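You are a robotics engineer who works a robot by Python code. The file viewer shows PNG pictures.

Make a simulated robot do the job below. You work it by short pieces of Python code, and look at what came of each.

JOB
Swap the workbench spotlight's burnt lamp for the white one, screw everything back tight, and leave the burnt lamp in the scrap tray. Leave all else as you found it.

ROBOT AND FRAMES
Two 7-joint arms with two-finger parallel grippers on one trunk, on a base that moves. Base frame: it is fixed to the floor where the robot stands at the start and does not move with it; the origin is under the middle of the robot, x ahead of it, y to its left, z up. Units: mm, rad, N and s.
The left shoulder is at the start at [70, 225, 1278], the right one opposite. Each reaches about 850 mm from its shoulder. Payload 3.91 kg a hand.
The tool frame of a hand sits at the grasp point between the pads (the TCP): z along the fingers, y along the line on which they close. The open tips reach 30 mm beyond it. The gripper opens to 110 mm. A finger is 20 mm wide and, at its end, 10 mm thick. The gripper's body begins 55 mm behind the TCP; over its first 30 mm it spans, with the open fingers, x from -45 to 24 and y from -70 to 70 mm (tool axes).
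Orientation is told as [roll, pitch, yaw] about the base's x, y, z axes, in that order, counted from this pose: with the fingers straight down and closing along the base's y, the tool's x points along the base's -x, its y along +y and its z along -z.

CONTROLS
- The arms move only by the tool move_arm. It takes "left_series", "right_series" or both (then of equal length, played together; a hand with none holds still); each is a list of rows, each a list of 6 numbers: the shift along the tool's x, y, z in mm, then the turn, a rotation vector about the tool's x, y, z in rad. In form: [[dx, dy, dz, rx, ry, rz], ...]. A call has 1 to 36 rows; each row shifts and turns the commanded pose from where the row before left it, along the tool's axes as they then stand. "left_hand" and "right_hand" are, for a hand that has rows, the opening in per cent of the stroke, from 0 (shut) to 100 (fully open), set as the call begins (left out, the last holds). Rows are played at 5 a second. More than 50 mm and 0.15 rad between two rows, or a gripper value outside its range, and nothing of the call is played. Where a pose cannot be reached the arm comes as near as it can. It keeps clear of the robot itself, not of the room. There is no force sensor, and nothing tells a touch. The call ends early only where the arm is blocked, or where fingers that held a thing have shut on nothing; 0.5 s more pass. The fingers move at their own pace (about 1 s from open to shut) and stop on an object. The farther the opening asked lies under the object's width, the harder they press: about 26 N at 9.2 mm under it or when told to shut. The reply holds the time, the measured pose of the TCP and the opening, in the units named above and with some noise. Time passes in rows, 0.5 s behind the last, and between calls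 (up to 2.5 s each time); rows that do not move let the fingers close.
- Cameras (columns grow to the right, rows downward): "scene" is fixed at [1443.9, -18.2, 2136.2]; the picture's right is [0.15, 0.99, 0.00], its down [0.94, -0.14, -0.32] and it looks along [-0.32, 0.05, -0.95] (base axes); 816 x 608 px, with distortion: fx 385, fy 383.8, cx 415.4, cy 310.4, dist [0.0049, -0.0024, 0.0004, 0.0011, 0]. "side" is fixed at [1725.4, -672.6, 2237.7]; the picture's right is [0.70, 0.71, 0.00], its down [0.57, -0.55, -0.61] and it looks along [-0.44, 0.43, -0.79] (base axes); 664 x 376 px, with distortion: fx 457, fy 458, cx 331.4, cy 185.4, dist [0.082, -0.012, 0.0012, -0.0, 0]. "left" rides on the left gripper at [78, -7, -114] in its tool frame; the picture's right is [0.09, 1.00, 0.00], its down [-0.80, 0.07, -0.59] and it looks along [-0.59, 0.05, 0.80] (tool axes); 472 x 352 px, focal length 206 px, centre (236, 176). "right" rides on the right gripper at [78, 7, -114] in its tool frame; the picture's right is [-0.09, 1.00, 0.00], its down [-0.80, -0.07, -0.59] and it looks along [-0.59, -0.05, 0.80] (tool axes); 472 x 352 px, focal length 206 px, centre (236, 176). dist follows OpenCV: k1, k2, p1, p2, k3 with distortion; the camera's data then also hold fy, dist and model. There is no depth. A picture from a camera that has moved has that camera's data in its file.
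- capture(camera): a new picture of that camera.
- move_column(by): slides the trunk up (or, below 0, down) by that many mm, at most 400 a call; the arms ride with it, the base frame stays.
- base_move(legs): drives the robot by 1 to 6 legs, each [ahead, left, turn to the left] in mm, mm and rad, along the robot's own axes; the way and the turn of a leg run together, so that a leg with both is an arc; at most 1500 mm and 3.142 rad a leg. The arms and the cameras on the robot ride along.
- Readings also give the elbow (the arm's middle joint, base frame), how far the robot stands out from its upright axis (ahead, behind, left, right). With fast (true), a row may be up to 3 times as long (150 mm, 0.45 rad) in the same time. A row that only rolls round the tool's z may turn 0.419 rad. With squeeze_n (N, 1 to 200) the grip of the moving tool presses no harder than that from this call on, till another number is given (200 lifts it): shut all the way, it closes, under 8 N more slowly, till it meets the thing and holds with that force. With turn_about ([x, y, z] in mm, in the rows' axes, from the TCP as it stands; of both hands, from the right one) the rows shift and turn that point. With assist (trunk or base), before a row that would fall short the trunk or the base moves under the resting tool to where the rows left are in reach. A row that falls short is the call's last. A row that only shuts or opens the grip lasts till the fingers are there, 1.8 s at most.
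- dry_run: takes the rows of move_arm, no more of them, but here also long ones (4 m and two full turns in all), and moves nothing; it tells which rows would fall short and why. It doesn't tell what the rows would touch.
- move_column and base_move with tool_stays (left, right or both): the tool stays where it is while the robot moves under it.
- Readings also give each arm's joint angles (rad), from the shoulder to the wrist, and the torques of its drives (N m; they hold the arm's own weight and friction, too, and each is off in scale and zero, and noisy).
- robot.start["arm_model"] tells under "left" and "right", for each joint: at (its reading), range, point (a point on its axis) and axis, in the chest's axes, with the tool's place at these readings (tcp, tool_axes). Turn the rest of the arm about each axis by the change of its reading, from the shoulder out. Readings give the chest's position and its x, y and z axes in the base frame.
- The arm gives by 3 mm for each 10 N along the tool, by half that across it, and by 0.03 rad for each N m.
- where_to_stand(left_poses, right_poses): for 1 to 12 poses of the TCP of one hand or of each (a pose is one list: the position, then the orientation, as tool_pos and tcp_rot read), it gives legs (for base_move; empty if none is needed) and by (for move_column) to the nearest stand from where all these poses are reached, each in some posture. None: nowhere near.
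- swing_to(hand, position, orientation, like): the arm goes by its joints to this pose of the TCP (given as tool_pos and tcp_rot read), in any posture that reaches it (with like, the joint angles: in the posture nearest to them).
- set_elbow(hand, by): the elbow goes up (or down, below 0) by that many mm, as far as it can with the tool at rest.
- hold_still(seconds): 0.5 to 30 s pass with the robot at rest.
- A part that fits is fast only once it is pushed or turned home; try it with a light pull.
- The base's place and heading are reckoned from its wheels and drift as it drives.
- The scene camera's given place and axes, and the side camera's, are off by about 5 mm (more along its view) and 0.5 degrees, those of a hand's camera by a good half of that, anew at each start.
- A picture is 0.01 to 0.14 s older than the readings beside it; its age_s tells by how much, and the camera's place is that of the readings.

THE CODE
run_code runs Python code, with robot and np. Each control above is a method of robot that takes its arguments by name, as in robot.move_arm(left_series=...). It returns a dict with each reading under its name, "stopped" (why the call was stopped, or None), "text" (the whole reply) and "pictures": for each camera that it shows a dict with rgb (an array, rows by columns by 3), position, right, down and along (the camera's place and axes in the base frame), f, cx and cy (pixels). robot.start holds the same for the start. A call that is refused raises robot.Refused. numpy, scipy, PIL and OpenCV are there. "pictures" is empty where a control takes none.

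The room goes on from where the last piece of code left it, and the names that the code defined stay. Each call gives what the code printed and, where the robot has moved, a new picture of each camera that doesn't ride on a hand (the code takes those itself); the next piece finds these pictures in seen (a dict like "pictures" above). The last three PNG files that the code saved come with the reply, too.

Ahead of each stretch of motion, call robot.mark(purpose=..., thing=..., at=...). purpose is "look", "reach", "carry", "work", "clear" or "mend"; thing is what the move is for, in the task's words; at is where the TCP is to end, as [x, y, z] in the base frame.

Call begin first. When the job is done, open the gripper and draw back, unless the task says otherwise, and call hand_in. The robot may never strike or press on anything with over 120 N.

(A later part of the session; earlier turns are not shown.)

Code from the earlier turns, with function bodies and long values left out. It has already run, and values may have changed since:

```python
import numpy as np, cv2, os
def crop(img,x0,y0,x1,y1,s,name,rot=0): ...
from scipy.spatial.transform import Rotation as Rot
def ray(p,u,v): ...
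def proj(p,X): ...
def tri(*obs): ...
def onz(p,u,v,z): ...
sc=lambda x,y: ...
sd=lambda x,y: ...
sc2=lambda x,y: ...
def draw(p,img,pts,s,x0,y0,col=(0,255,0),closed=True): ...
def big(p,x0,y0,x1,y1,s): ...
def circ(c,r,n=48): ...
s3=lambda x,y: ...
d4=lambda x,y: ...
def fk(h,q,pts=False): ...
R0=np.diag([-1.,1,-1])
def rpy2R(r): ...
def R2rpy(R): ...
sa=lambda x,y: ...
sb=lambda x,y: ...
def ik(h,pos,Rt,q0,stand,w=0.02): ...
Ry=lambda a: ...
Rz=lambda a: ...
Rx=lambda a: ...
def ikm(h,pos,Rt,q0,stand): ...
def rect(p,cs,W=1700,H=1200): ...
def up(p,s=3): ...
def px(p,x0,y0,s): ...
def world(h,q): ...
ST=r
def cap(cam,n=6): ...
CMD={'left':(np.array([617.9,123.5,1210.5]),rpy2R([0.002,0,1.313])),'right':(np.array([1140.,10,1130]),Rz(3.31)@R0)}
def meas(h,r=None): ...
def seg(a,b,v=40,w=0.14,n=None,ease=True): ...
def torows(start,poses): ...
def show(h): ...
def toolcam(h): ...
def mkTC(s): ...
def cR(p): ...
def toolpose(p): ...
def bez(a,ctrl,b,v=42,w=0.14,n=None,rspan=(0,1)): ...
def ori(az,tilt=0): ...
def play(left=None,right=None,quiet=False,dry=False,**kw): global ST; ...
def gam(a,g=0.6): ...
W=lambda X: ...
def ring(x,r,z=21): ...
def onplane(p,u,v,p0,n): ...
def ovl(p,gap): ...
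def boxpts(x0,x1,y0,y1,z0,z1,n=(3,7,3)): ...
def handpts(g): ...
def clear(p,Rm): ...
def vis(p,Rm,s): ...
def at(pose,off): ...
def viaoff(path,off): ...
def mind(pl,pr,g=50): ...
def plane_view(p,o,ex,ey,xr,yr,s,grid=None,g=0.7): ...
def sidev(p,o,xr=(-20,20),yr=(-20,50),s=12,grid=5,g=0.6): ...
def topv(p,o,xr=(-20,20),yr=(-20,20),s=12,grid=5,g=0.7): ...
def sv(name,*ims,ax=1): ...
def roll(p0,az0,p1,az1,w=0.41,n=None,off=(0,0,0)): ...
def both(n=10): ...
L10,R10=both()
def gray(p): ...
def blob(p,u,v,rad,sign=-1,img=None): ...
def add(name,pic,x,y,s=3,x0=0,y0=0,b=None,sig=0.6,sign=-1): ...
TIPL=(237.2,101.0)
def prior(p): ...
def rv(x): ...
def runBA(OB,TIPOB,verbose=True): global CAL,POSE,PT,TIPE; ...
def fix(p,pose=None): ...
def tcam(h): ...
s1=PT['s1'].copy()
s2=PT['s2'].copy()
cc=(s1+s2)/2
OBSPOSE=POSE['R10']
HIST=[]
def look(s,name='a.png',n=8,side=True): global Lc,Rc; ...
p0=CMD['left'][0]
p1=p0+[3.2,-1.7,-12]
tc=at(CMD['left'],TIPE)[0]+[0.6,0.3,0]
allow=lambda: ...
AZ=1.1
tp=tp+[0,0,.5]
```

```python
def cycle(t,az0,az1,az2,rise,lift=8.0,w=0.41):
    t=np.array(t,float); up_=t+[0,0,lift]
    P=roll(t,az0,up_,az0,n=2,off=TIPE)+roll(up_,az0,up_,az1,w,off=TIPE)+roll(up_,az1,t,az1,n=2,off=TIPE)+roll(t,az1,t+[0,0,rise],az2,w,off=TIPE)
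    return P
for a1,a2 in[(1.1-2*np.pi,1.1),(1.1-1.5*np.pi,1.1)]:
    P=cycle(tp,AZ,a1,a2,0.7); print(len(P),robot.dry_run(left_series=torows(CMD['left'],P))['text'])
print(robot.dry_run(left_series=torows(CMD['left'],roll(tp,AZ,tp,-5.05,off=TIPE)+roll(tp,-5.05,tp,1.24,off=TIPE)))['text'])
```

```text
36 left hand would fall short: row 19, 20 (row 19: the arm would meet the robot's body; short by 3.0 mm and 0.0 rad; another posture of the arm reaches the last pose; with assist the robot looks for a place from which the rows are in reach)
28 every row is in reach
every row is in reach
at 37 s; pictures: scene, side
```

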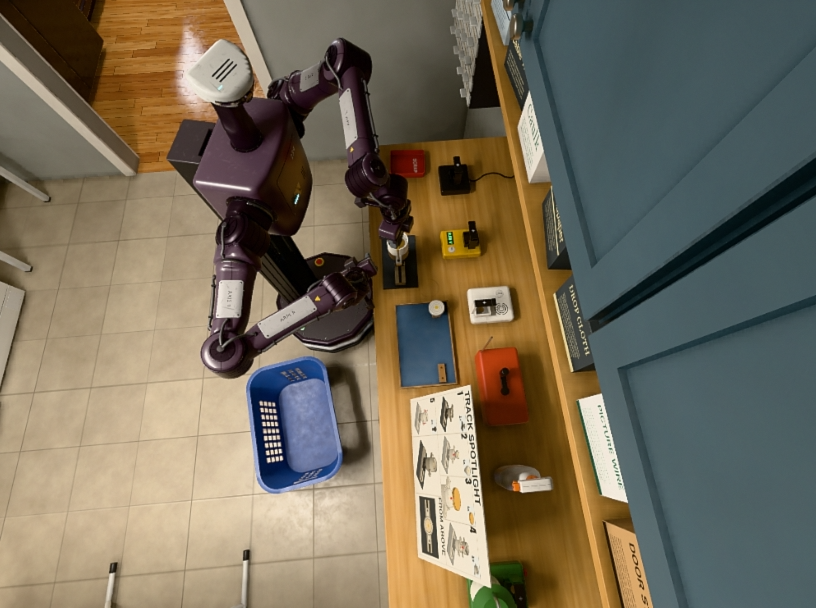

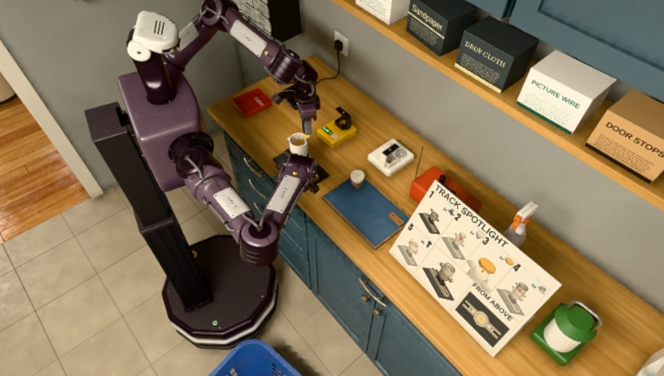

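```python
Q=1.5*np.pi+0.04; LIFT=7.0
def back(t,az0,az1,lift=LIFT):
    u=t+[0,0,lift]; return roll(t,az0,u,az0,n=2,off=TIPE)+roll(u,az0,u,az1,off=TIPE)
def stroke(t,az0,az1,rise,lift=LIFT,w=0.41):
    return roll(t+[0,0,lift],az0,t,az0,n=2,off=TIPE)+roll(t,az0,t+[0,0,rise],az1,w,off=TIPE)
r=play(left=back(tp,AZ,AZ-Q)); AZ-=Q
look(s2)
```

```text
left t 41.0 pos [ 883.2   14.2 1197.1] err [-2.24 -2.42  0.6 ] rot err(mrad) [-5. -3.  3.] gap 33.2 
   q [2.597, -0.232, -2.227, 1.471, -0.628, 1.063, -1.485] tau [12.91, 8.78, 2.9, -7.51, -0.01, -0.08, -0.24]
tip by readings - screw [ 0.73 -0.85  4.4 ]  cmd [1.34 1.71 4.  ]
at 41 s; pictures: scene, side, a.png
```

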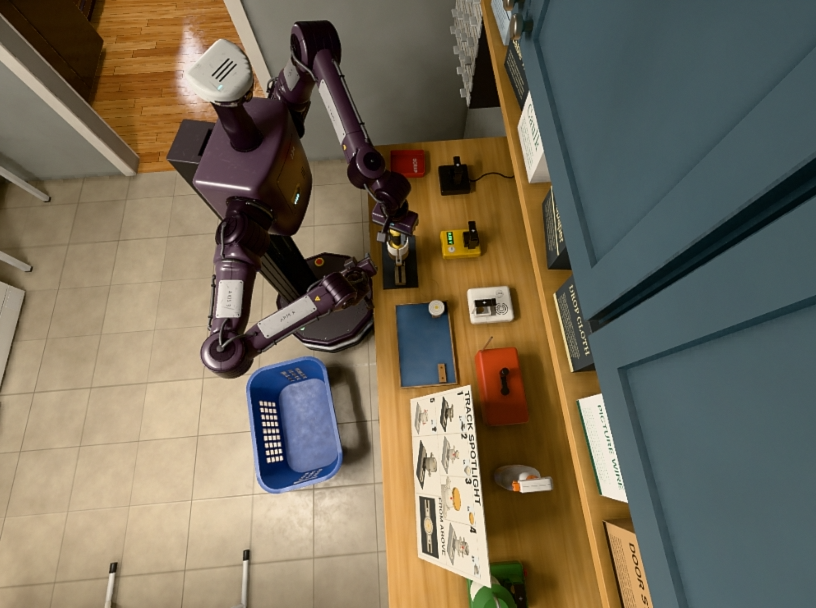

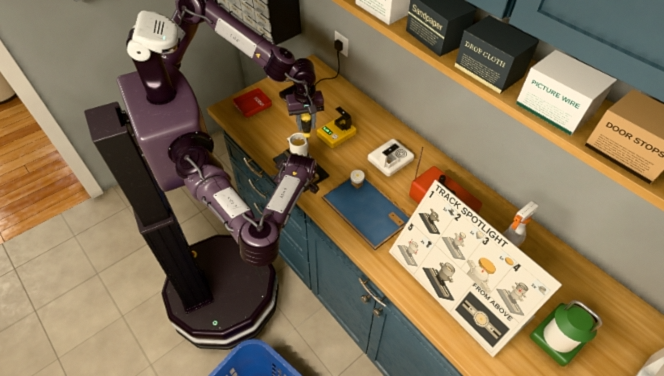

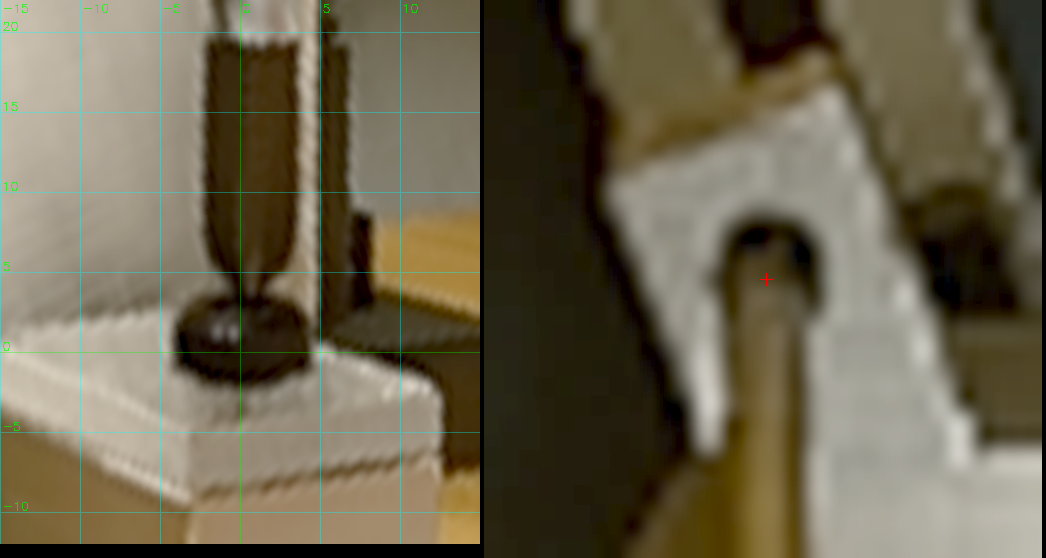

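```python
def snap(s,n=6,yr=(-12,24)):
    global Lc,Rc
    Lc,Rc=both(n); HIST.append((Lc,Rc)); l=fix(Lc)
    print('  t',ST['clock'],'tip',at(l['tool'],TIPE)[0]-s,' cmd',at(CMD['left'],TIPE)[0]-s,'yawerr',np.round(1000*Rot.from_matrix(l['tool'][1]@CMD['left'][1].T).as_rotvec()),'tau',ST['left_joint torques'],ST['left_finger_gap'])
    a=gam(big(Lc,223,88,253,113,14),.6); cv2.drawMarker(a,(int((TIPL[0]+.5-223)*14),int((TIPL[1]+.5-88)*14)),(255,0,0),0,12,1)
    return np.vstack([sidev(fix(Rc,OBSPOSE),s,(-15,15),yr,14),a])
tp=tp+[-0.8,0.2,0]; ims=[]
for i in range(2):
    P=stroke(tp,AZ,1.0,0.55); tp=tp+[0,0,.55]
    r=play(left=P+back(tp,1.0,1.0-Q,7.5),quiet=True); AZ=1.0-Q
    ims.append(snap(s2))
    if r['stopped']: break
sv('a.png',*ims)
```

```text
t 47.1 tip [-0.79 -0.89  6.1 ]  cmd [0.54 1.91 5.05] yawerr [-4.  3. -4.] tau [12.9, 9.16, 2.55, -7.58, -0.1, -0.01, -0.25] 33.2
  t 53.3 tip [-0.51  0.33  6.79]  cmd [0.54 1.91 5.6 ] yawerr [ 1. -1.  4.] tau [12.18, 7.71, 2.05, -7.81, -0.11, -0.01, -0.3] 33.1
at 53 s; pictures: scene, side, a.png
```

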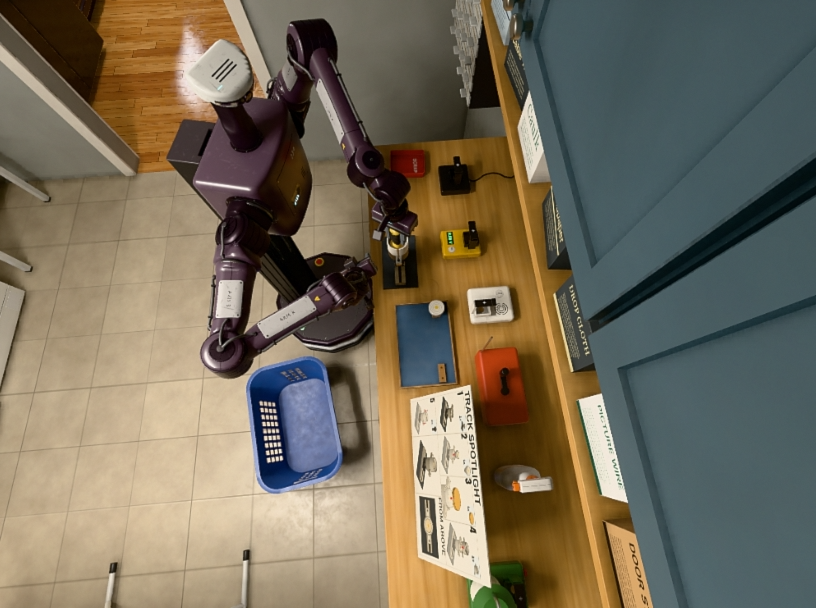

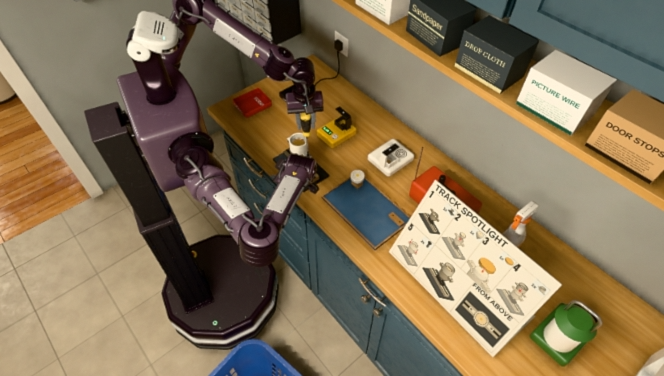

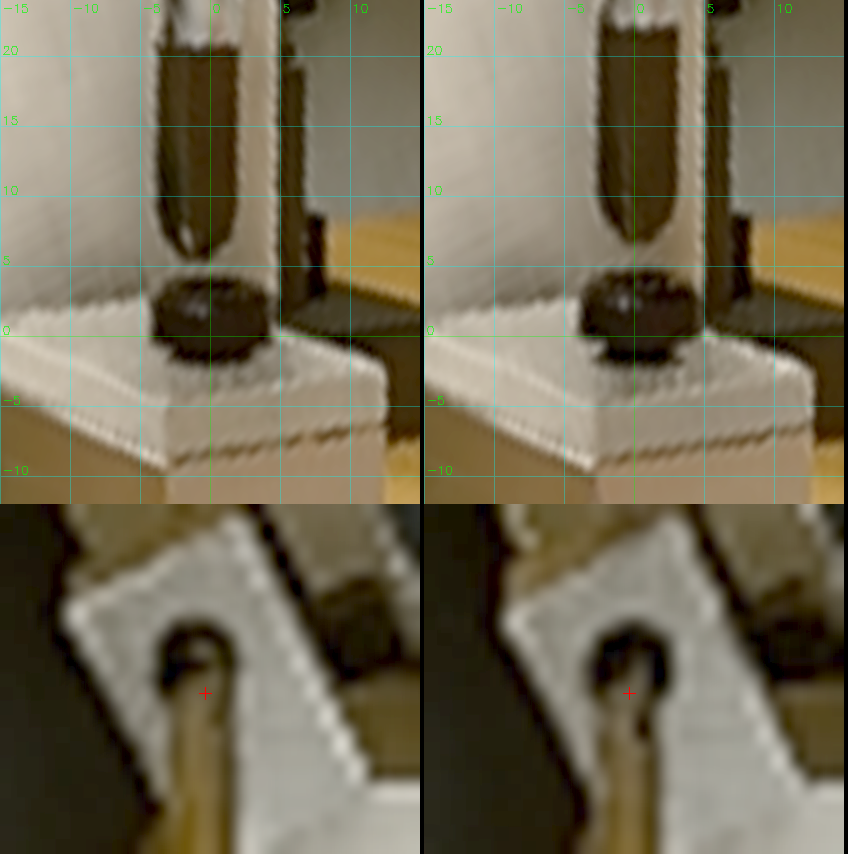

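```python
def headz(Rp,s,pose=None):
    im=sidev(fix(Rp,pose or OBSPOSE),s,(-6,6),(-3,25),10,None,1.0).astype(float).mean(2)
    zs=25-(np.arange(im.shape[0])+.5)/10
    bg=im[:,3:10].mean(1,keepdims=True); dark=np.clip((bg*.85-im)/(bg*.85-25),0,1)
    w=dark[:,10:106].sum(1)/10
    k=np.where(w>7.2)[0]
    if len(k)==0: return None
    ww=np.clip(w-6.6,0,1.2); return round(float((ww*zs).sum()/ww.sum()),2)
print([headz(p,s2) for p in [R10]+[h[1] for h in HIST]])
tp=tp+[0.2,0.2,0]; ims=[]; hz=headz(Rc,s2)
for i in range(4):
    P=stroke(tp,AZ,1.0,0.55); tp=tp+[0,0,.55]
    r=play(left=P+back(tp,1.0,1.0-Q,7.5),quiet=True); AZ=1.0-Q
    ims.append(snap(s2)); h2=headz(Rc,s2); print(h2)
    if r['stopped'] or h2 is None or not 0.3<h2-hz<0.85: break
    hz=h2
sv('a.png',*ims)
```

```text
[0.32, 0.2, -0.07, 0.75, 0.61, 1.07, 1.58]
  t 59.3 tip [-0.89  1.62  6.82]  cmd [0.74 2.11 6.15] yawerr [-0.  2.  2.] tau [12.94, 8.14, 3.0, -7.65, -0.14, 0.08, -0.27] 33.1
2.26
  t 65.4 tip [-0.81  0.38  7.34]  cmd [0.74 2.11 6.7 ] yawerr [-1.  0.  1.] tau [12.4, 7.96, 2.64, -8.13, -0.1, 0.12, -0.24] 33.1
2.9
  t 71.6 tip [ 0.75 -1.02  6.11]  cmd [0.74 2.11 7.25] yawerr [-3. -5. -1.] tau [13.19, 7.87, 2.54, -8.25, -0.21, 0.06, -0.28] 33.1
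3.57
  t 77.7 tip [ 0.21 -0.81  6.2 ]  cmd [0.74 2.11 7.8 ] yawerr [ 1.  0. -1.] tau [12.91, 7.9, 2.72, -8.02, -0.1, 0.09, -0.2] 33.1
4.21
at 78 s; pictures: scene, side, a.png
```

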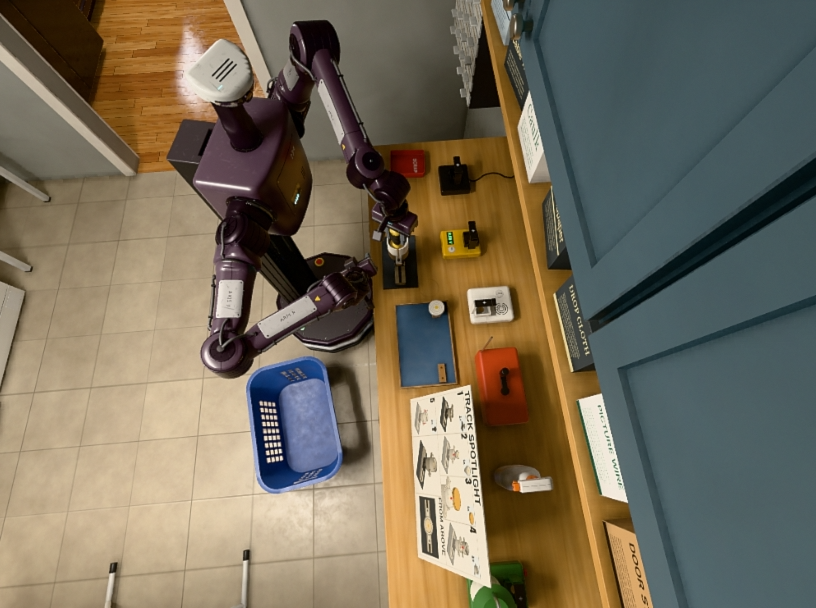

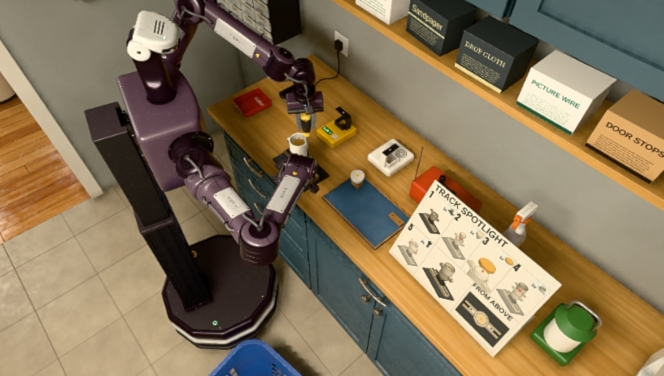

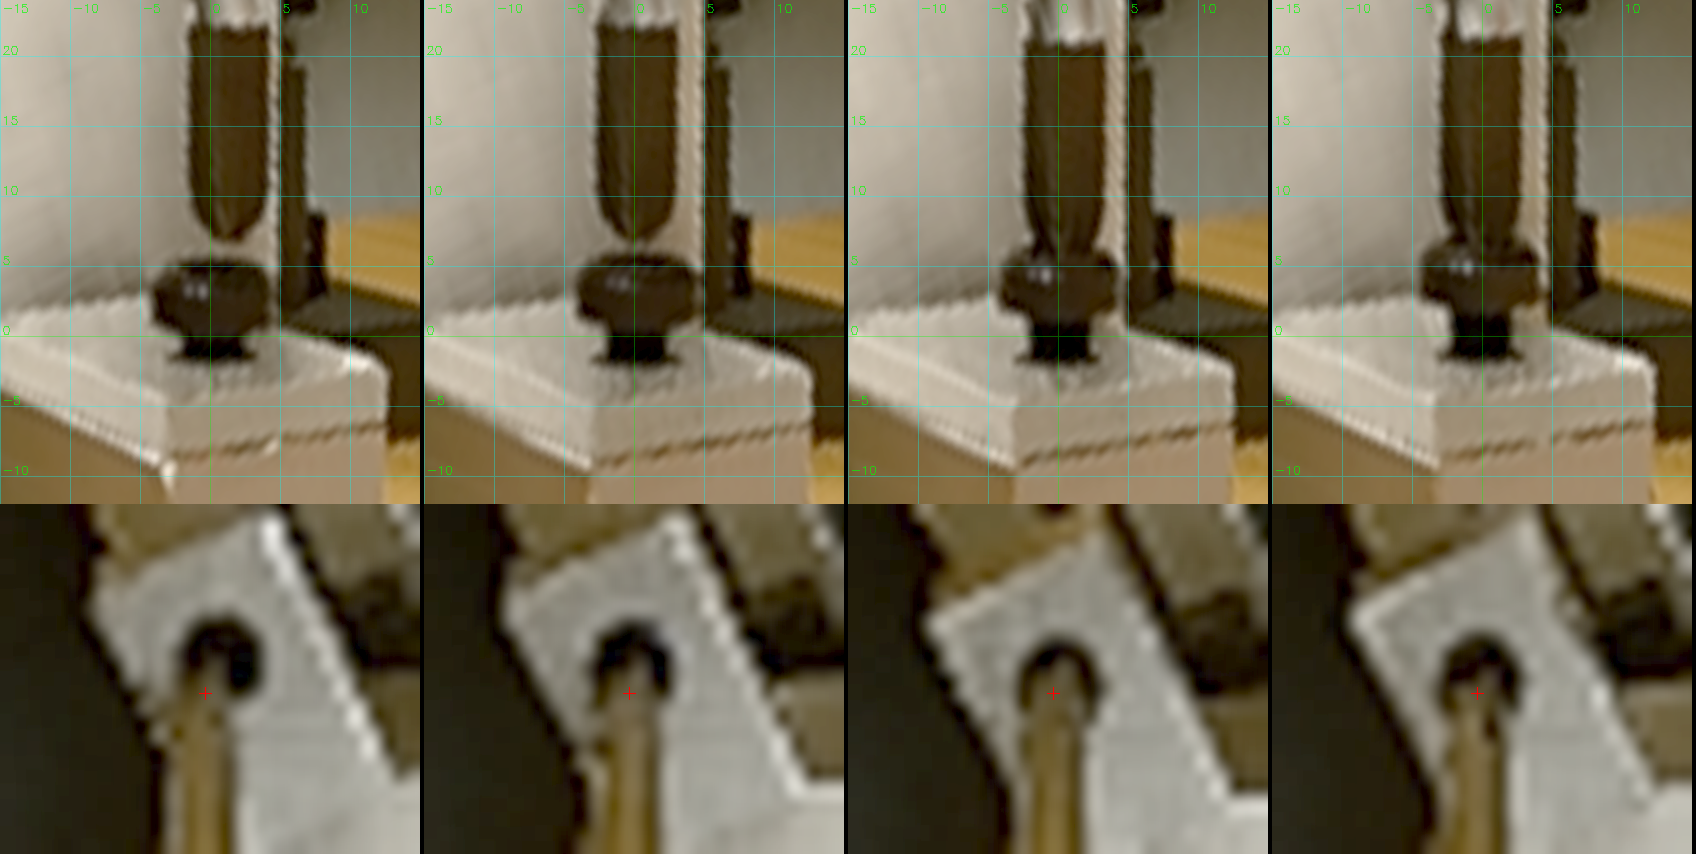

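```python
tp=tp+[0,0,0.4]; ims=[]; hz=headz(Rc,s2); NS=7
def stroke(t,az0,az1,rise,w=0.41):
    return roll(at(CMD['left'],TIPE)[0],az0,t,az0,n=2,off=TIPE)+roll(t,az0,t+[0,0,rise],az1,w,off=TIPE)
for i in range(4):
    P=stroke(tp,AZ,1.0,0.6); tp=tp+[0,0,.6]; NS+=1
    r=play(left=P+back(tp,1.0,1.0-Q,8.5),quiet=True); AZ=1.0-Q
    ims.append(snap(s2,yr=(-10,26))); h2=headz(Rc,s2); print(NS,h2)
    if r['stopped'] or h2 is None or not 0.35<h2-hz<0.85: break
    hz=h2
sv('a.png',*ims)
```

```text
t 83.9 tip [ 1.49 -1.2   9.29]  cmd [0.74 2.11 9.8 ] yawerr [-3. -3. -3.] tau [12.84, 7.82, 2.77, -8.02, -0.23, 0.02, -0.29] 33.1
8 3.99
at 84 s; pictures: scene, side, a.png
```

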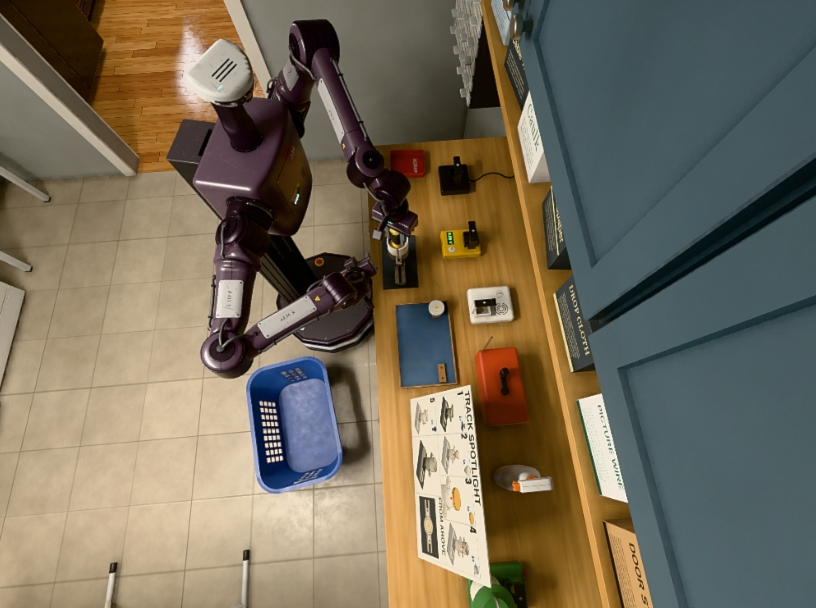

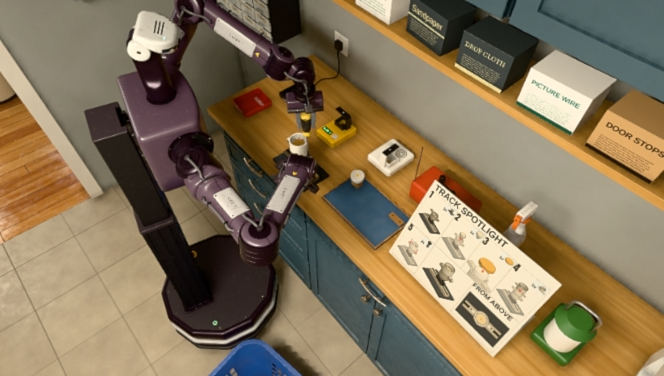

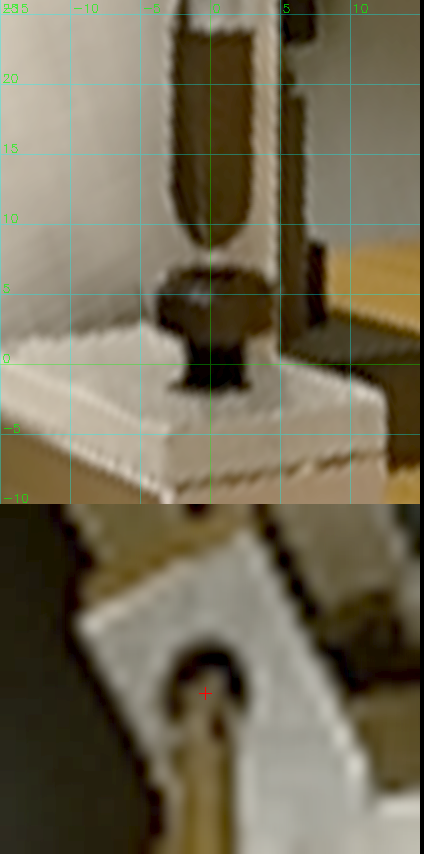

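```python
CORR=np.array([0.6,2.1,0])
def tippath(t0,ctrl,t1,az0,az1,v=40,n=None):
    P=bez((t0,R0),ctrl,(t1,R0),v=v,n=n); n=len(P)
    return [at((p,ori(az0+(az1-az0)*(i+1)/n)),-TIPE) for i,(p,_) in enumerate(P)]
t0=at(CMD['left'],TIPE)[0]; t1=s1+CORR+[0,0,7]
P=tippath(t0,[t0+[6,0,78],t1+[-6,0,80]],t1,AZ,-4.75,n=10)
print([(at(p,TIPE)[0]-cc).round().tolist() for p in P])
print(robot.dry_run(left_series=torows(CMD['left'],P))['text'])
```

```text
[[52.0, -0.0, 21.0], [49.0, -0.0, 36.0], [39.0, 0.0, 52.0], [22.0, 1.0, 64.0], [-0.0, 2.0, 68.0], [-22.0, 3.0, 63.0], [-38.0, 4.0, 50.0], [-48.0, 4.0, 34.0], [-51.0, 5.0, 19.0], [-51.0, 5.0, 7.0]]
every row is in reach
at 84 s; pictures: scene, side
```

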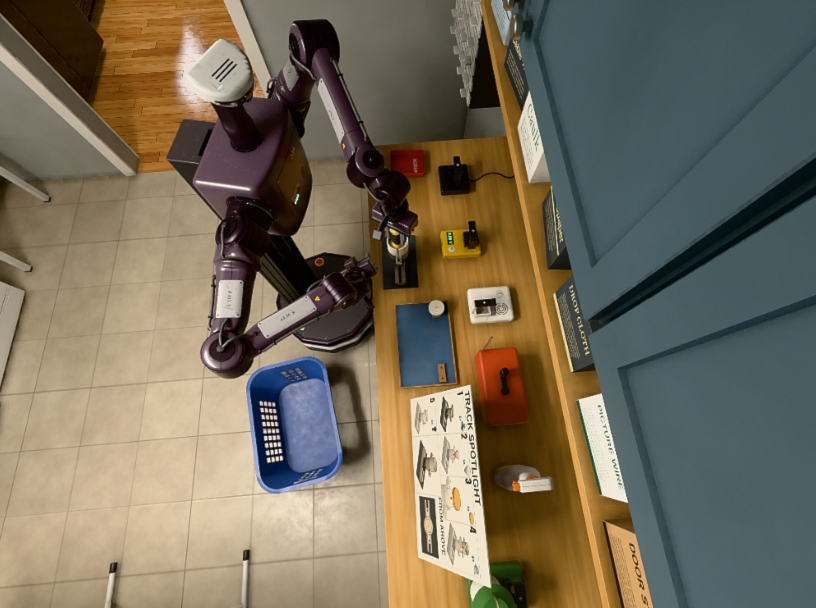

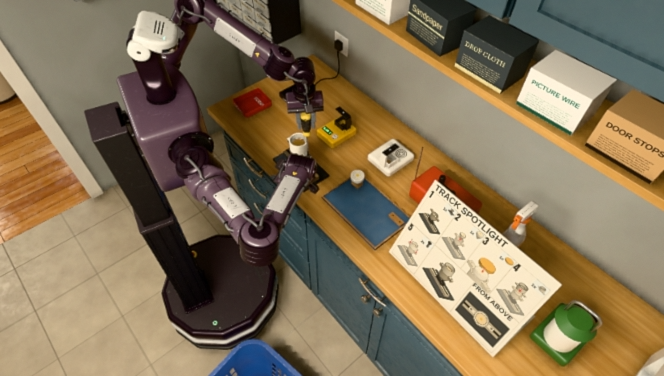

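```python
robot.mark(purpose='reach',thing='far screw',at=[float(x) for x in P[-1][0]])
r=play(left=P); AZ=-4.75
Lc,Rc=both(10); HIST.append((Lc,Rc)); l=fix(Lc)
def tipoff(Lp,s,dz=0,name=None):
    l=fix(Lp); t=at(l['tool'],TIPE)[0]
    im=topv(l,s+[0,0,dz],(-14,14),(-14,14),18,2)
    return t-s,im
o,im=tipoff(Lc,s1); print(o)
u,v=blob(Lc,*proj(l,s2+[0,0,3.5]),5); print('s2 seen',onz(l,u,v,s2[2]+3.5)-s2)
o2,im2=tipoff(HIST[0][0],s2); print(o2)
sv('a.png',im,im2,gam(big(Rc,0,100,170,260,4),.6))
```

```text
left t 86.3 pos [ 783.3   19.9 1198.5] err [ 0.79 -1.46 -1.4 ] rot err(mrad) [-5.  0. -6.] gap 33.1 
   q [2.707, 0.044, -2.265, 1.813, -0.654, 0.967, -2.669] tau [11.9, 5.6, 3.56, -7.59, -0.12, 0.12, -0.15]
[ 1.19 -0.21  5.96]
s2 seen [-0.05  1.09  3.5 ]
[-0.98  0.2   3.11]
at 86 s; pictures: scene, side, a.png
```

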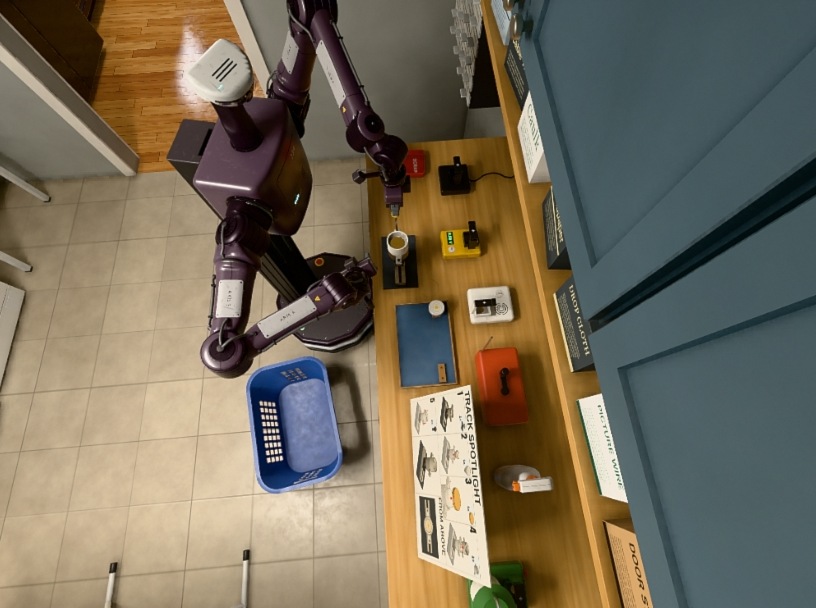

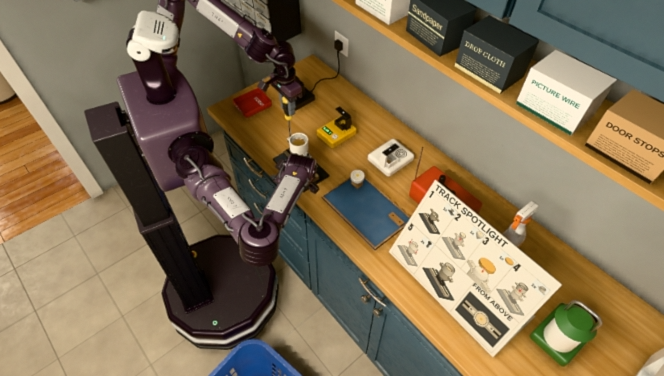

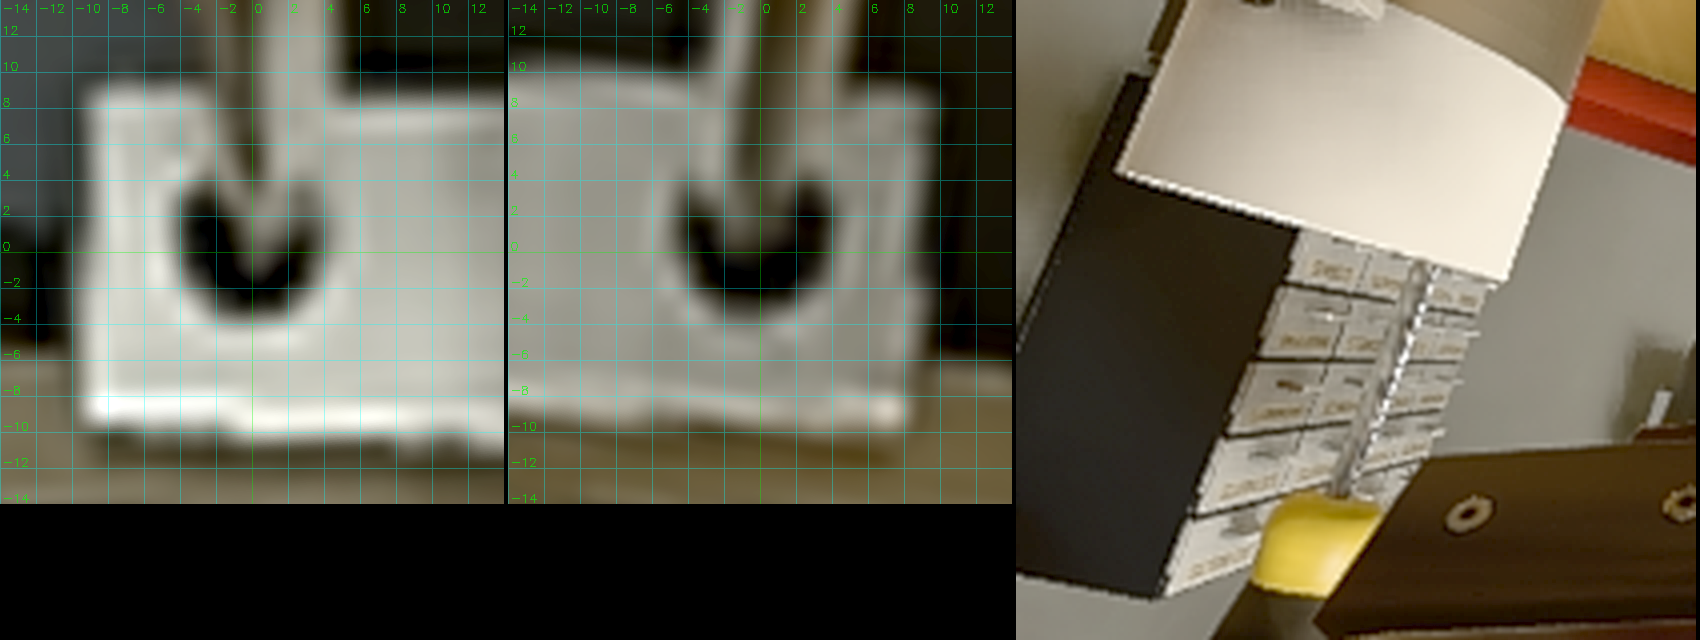

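```python
def collarz(Rp,s):
    im=sidev(fix(Rp,OBSPOSE),s,(-16,16),(80,130),8,None,1.0).astype(float)
    y=np.clip((im[...,0]-im[...,2]-25)/30,0,1); zs=130-(np.arange(im.shape[0])+.5)/8
    col=y[:,8*22:8*27].mean(1); return round(float((col*zs).sum()/col.sum()),2)
def snap1(s,dz=0):
    global Lc,Rc
    Lc,Rc=both(6); HIST.append((Lc,Rc)); l=fix(Lc); cz=collarz(Rc,s)
    print('  t',ST['clock'],'collar',cz,'tip',at(l['tool'],TIPE)[0]-s,' cmd',at(CMD['left'],TIPE)[0]-s,'roterr',np.round(1000*Rot.from_matrix(l['tool'][1]@CMD['left'][1].T).as_rotvec()),'tau',ST['left_joint torques'],ST['left_finger_gap'])
    return cz,topv(l,s+[0,0,dz],(-13,13),(-13,13),12,5)
print(collarz(Rc,s1))
tp=at(CMD['left'],TIPE)[0]+[-0.9,1.1,-9.5]
robot.mark(purpose='work',thing='far screw',at=[float(x) for x in tp+[0,0,159]])
ims=[]
r=play(left=stroke(tp,AZ,1.0,0.7,w=0.36),quiet=True); tp=tp+[0,0,.7]; AZ=1.0
ims.append(snap1(s1,.6)[1])
def cyc(t,az0,az1,az2,rise,lift=8.5,w=0.41):
    u=t+[0,0,lift]
    return back(t,az0,az1,lift)+roll(u,az1,t,az1,n=2,off=TIPE)+roll(t,az1,t+[0,0,rise],az2,w,off=TIPE)
sv('a.png',*ims,sidev(fix(Rc,OBSPOSE),s1,(-20,20),(80,130),8))
```

```text
111.34
  t 90.4 collar 106.12 tip [-0.67  0.01 -0.23]  cmd [-0.3  3.2 -1.8] roterr [-5.  2. -2.] tau [10.16, 1.88, 4.66, -3.84, -0.3, -0.3, -0.23] 33.1
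at 90 s; pictures: scene, side, a.png
```

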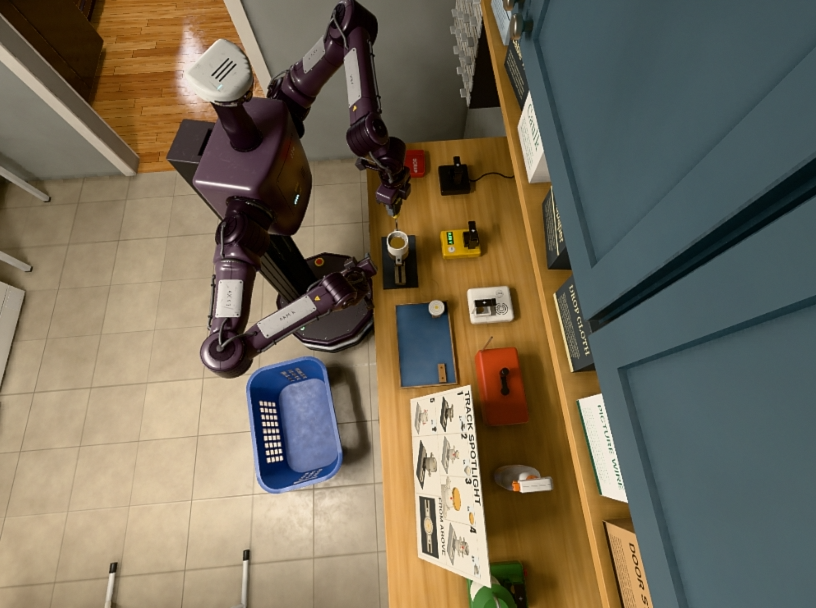

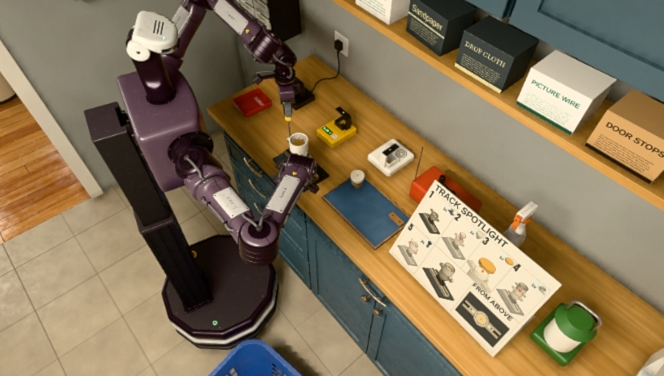

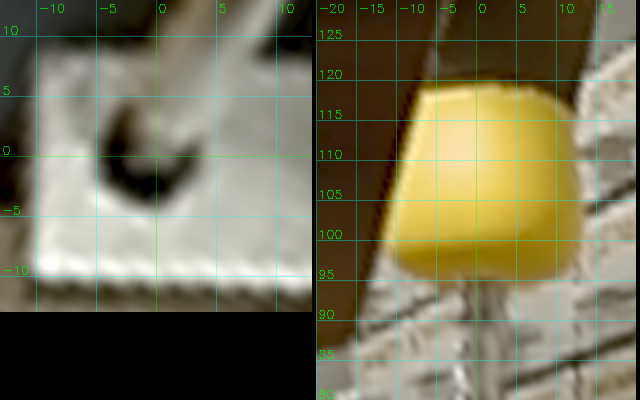

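```python
cz0=collarz(Rc,s1); cz=cz0; ims=[]; N1=1
tp=tp+[0.3,-0.5,-0.5]
for i in range(6):
    r=play(left=cyc(tp,1.0,1.0-Q,1.0,0.6),quiet=True); tp=tp+[0,0,.6]; N1+=1
    c2,im=snap1(s1,.6*N1); ims.append(im)
    if r['stopped'] or not 0.2<c2-cz<1.1: break
    cz=c2
sv('a.png',*ims)
```

```text
t 96.5 collar 106.14 tip [ 0.21 -0.3   0.62]  cmd [ 0.   2.7 -1.7] roterr [-5. -4. -4.] tau [11.08, 1.07, 5.14, -4.03, -0.01, -0.11, -0.22] 33.1
at 96 s; pictures: scene, side, a.png
```

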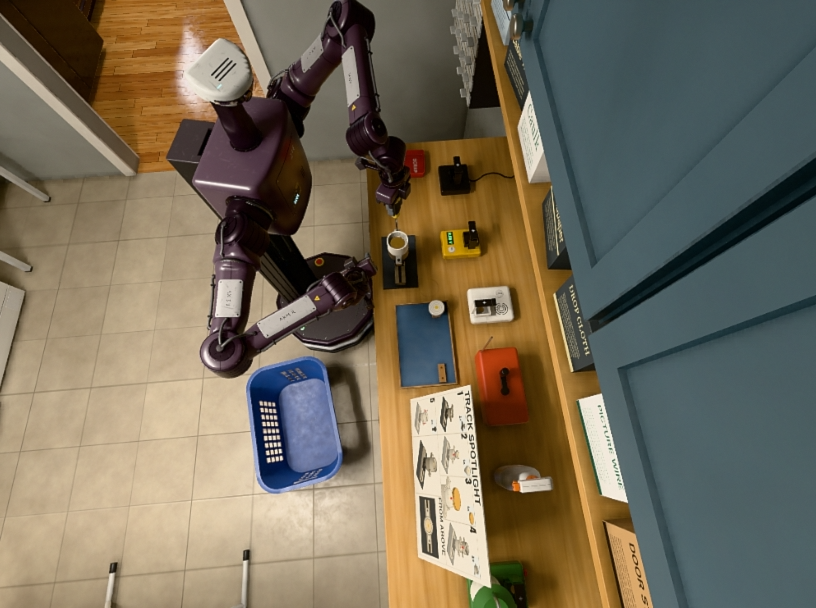

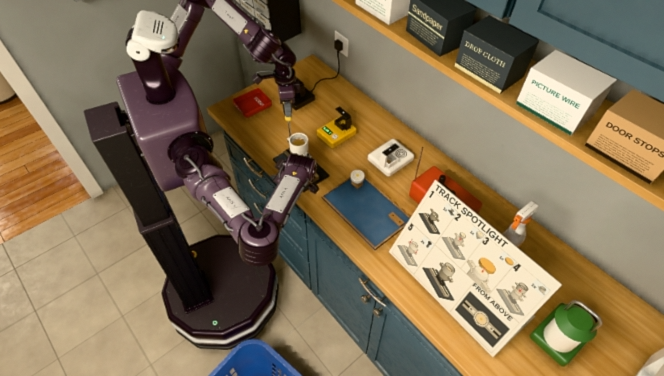

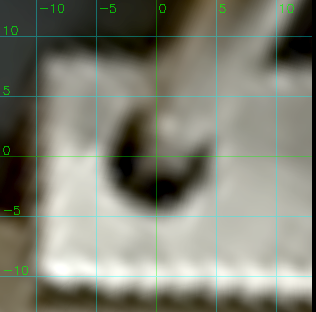

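```python
def shift(a,b,mask=None):
    a=a.astype(np.float32).mean(2); b=b.astype(np.float32).mean(2)
    Wm=np.eye(2,3,dtype=np.float32)
    c,Wm=cv2.findTransformECC(a,b,Wm,cv2.MOTION_TRANSLATION,(3,100,1e-5),mask,9); return Wm[:,2]*[1,-1]
def colim(Rp): return sidev(fix(Rp,OBSPOSE),s1,(-5,18),(88,128),6,None,1.0)
def rimim(Rp): return sidev(fix(Rp,OBSPOSE),cc,(-40,-12),(25,42),6,None,1.0)
A,B=HIST[-2][1],HIST[-1][1]
print(shift(colim(A),colim(B))/6,shift(rimim(A),rimim(B))/6)
def edges(Rp):
    im=sidev(fix(Rp,OBSPOSE),s1,(-4,8),(110,130),10,None,1.0).astype(float).mean(2).mean(1); zs=130-(np.arange(len(im))+.5)/10
    d=np.clip(np.gradient(im),0,None); d=np.where(d>d.max()*.4,d,0); return round(float((d*zs).sum()/d.sum()),2)
print([edges(h[1]) for h in HIST[-3:]])
sv('a.png',*[sidev(fix(h[1],OBSPOSE),s1,(-20,20),(30,130),8) for h in HIST[-3:]])
```

```text
[0.19 0.02] [ 0.22 -0.39]
[125.57, 118.98, 119.08]
at 96 s; pictures: a.png
```

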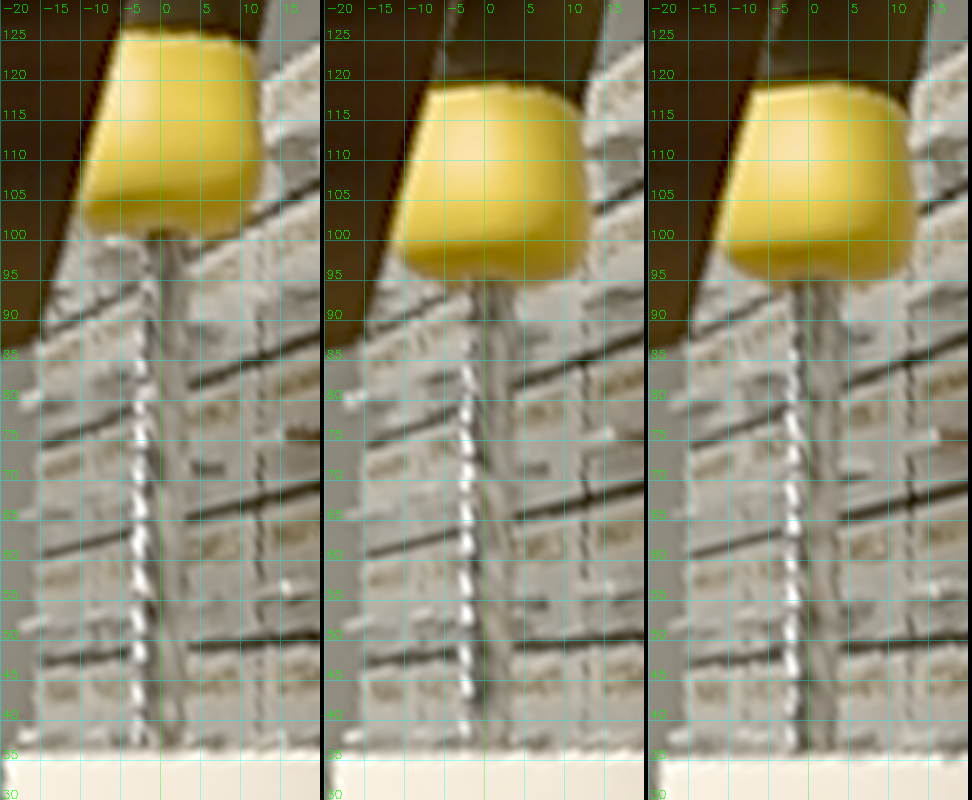

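```python
REF1=HIST[-2][1]
def rise1(Rp): return round(edges(Rp)-edges(REF1)-1.2*shift(rimim(REF1),rimim(Rp))[1]/6,2)
cz=rise1(Rc); print(cz); ims=[]
for i in range(5):
    r=play(left=cyc(tp,1.0,1.0-Q,1.0,0.6),quiet=True); tp=tp+[0,0,.6]; N1+=1
    _,im=snap1(s1,.6*N1); ims.append(im); c2=rise1(Rc); print(N1,c2)
    if r['stopped'] or abs(c2-.6*(N1-1))>0.6: break
sv('a.png',*ims)
```

```text
0.57
  t 102.6 collar 106.76 tip [-0.58  0.64  2.09]  cmd [ 0.   2.7 -1.1] roterr [-4. -5. -9.] tau [10.54, 1.71, 5.22, -4.86, -0.07, 0.02, -0.18] 33.1
3 1.17
  t 108.9 collar 107.46 tip [-0.15 -1.13  2.81]  cmd [ 0.   2.7 -0.5] roterr [-1. -2.  0.] tau [10.38, 1.96, 5.28, -4.04, 0.21, -0.22, -0.18] 33.1
4 2.05
  t 114.9 collar 107.63 tip [-0.22 -0.25  3.37]  cmd [0.  2.7 0.1] roterr [-2. -4.  2.] tau [11.45, 2.57, 6.1, -4.89, 0.02, -0.19, -0.21] 33.1
5 2.36
  t 121.1 collar 108.5 tip [0.53 0.99 2.83]  cmd [0.  2.7 0.7] roterr [-4. -2.  6.] tau [12.56, 2.36, 5.71, -5.11, -0.2, -0.38, -0.13] 33.1
6 3.18
  t 127.1 collar 108.47 tip [-1.09  0.63  4.  ]  cmd [0.  2.7 1.3] roterr [ 1. -0. -2.] tau [12.14, 3.1, 6.82, -5.2, -0.12, 0.25, -0.19] 33.1
7 3.47
at 127 s; pictures: scene, side, a.png
```

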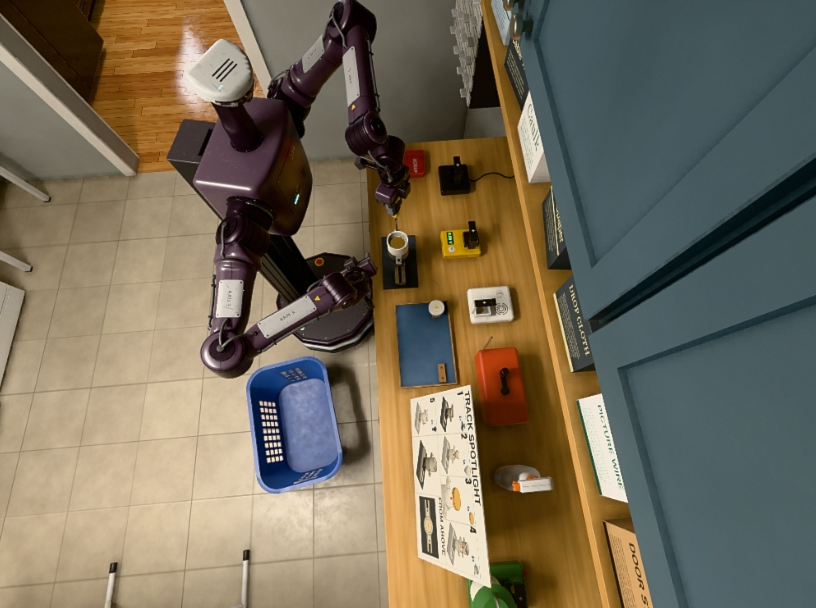

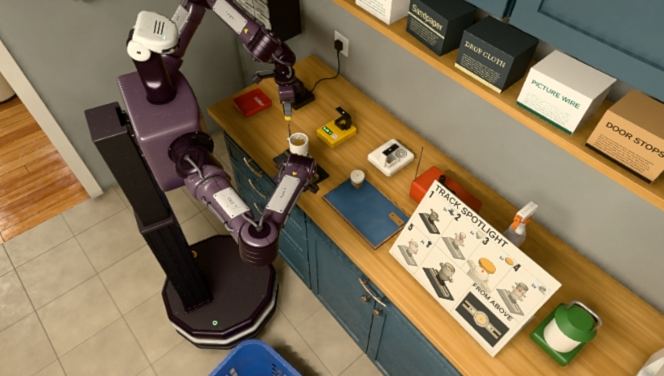

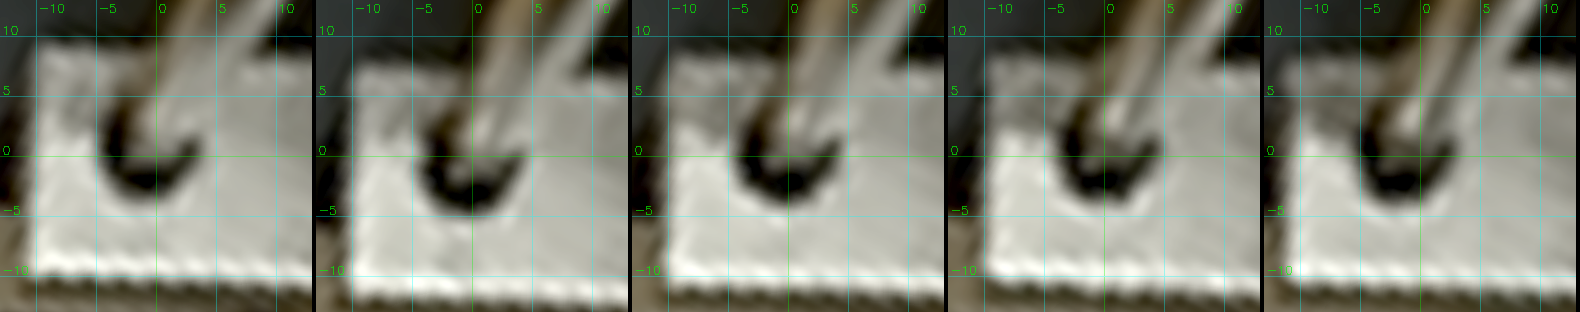

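```python
r=play(left=cyc(tp,1.0,1.0-Q,1.0,0.0),quiet=True); N1+=1
_,im=snap1(s1,4); print(N1,rise1(Rc))
sv('a.png',im,sidev(fix(Rc,OBSPOSE),s2,(-15,15),(-12,14),12))
```

```text
t 133.2 collar 109.14 tip [-0.34 -0.46  4.41]  cmd [0.  2.7 1.3] roterr [ 0.  1. -7.] tau [13.33, 2.49, 6.99, -6.04, -0.19, 0.08, -0.29] 33.1
8 4.0
at 133 s; pictures: scene, side, a.png
```

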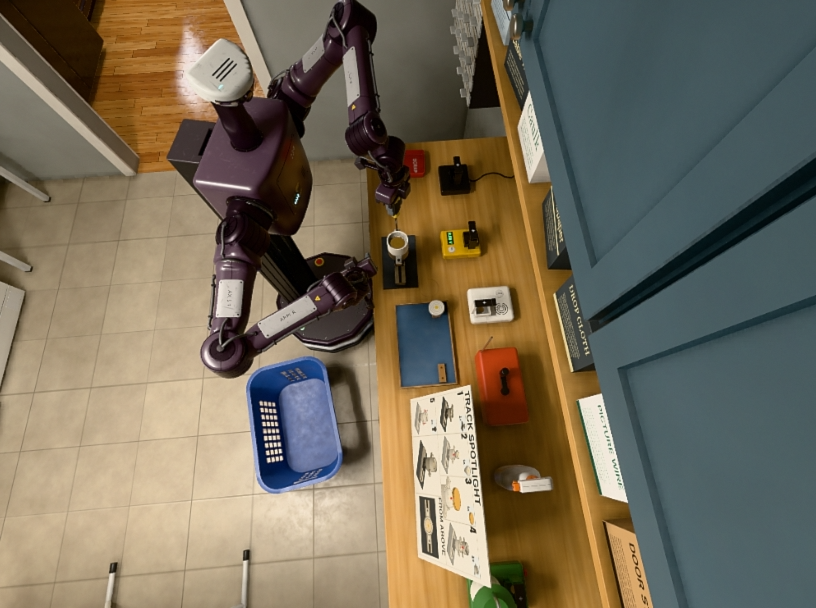

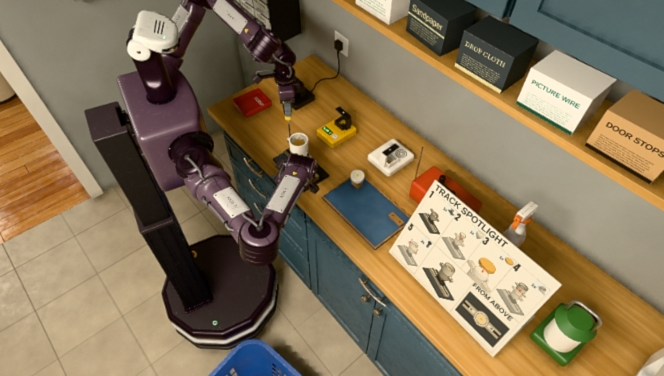

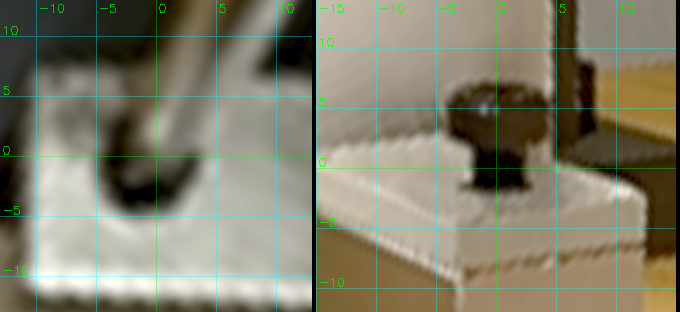

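```python
r=play(left=cyc(tp,1.0,1.0-Q,1.0,0.0),quiet=True); N1+=1
_,im=snap1(s1,4); print(N1,rise1(Rc))
sv('a.png',im,sidev(fix(Rc,OBSPOSE),s2,(-15,15),(-12,14),12))
```

```text
t 139.2 collar 108.65 tip [-0.34  0.79  4.4 ]  cmd [0.  2.7 1.3] roterr [-3.  2. -3.] tau [12.45, 2.88, 5.9, -5.2, -0.19, -0.08, -0.25] 33.1
9 3.4
at 139 s; pictures: scene, side, a.png
```

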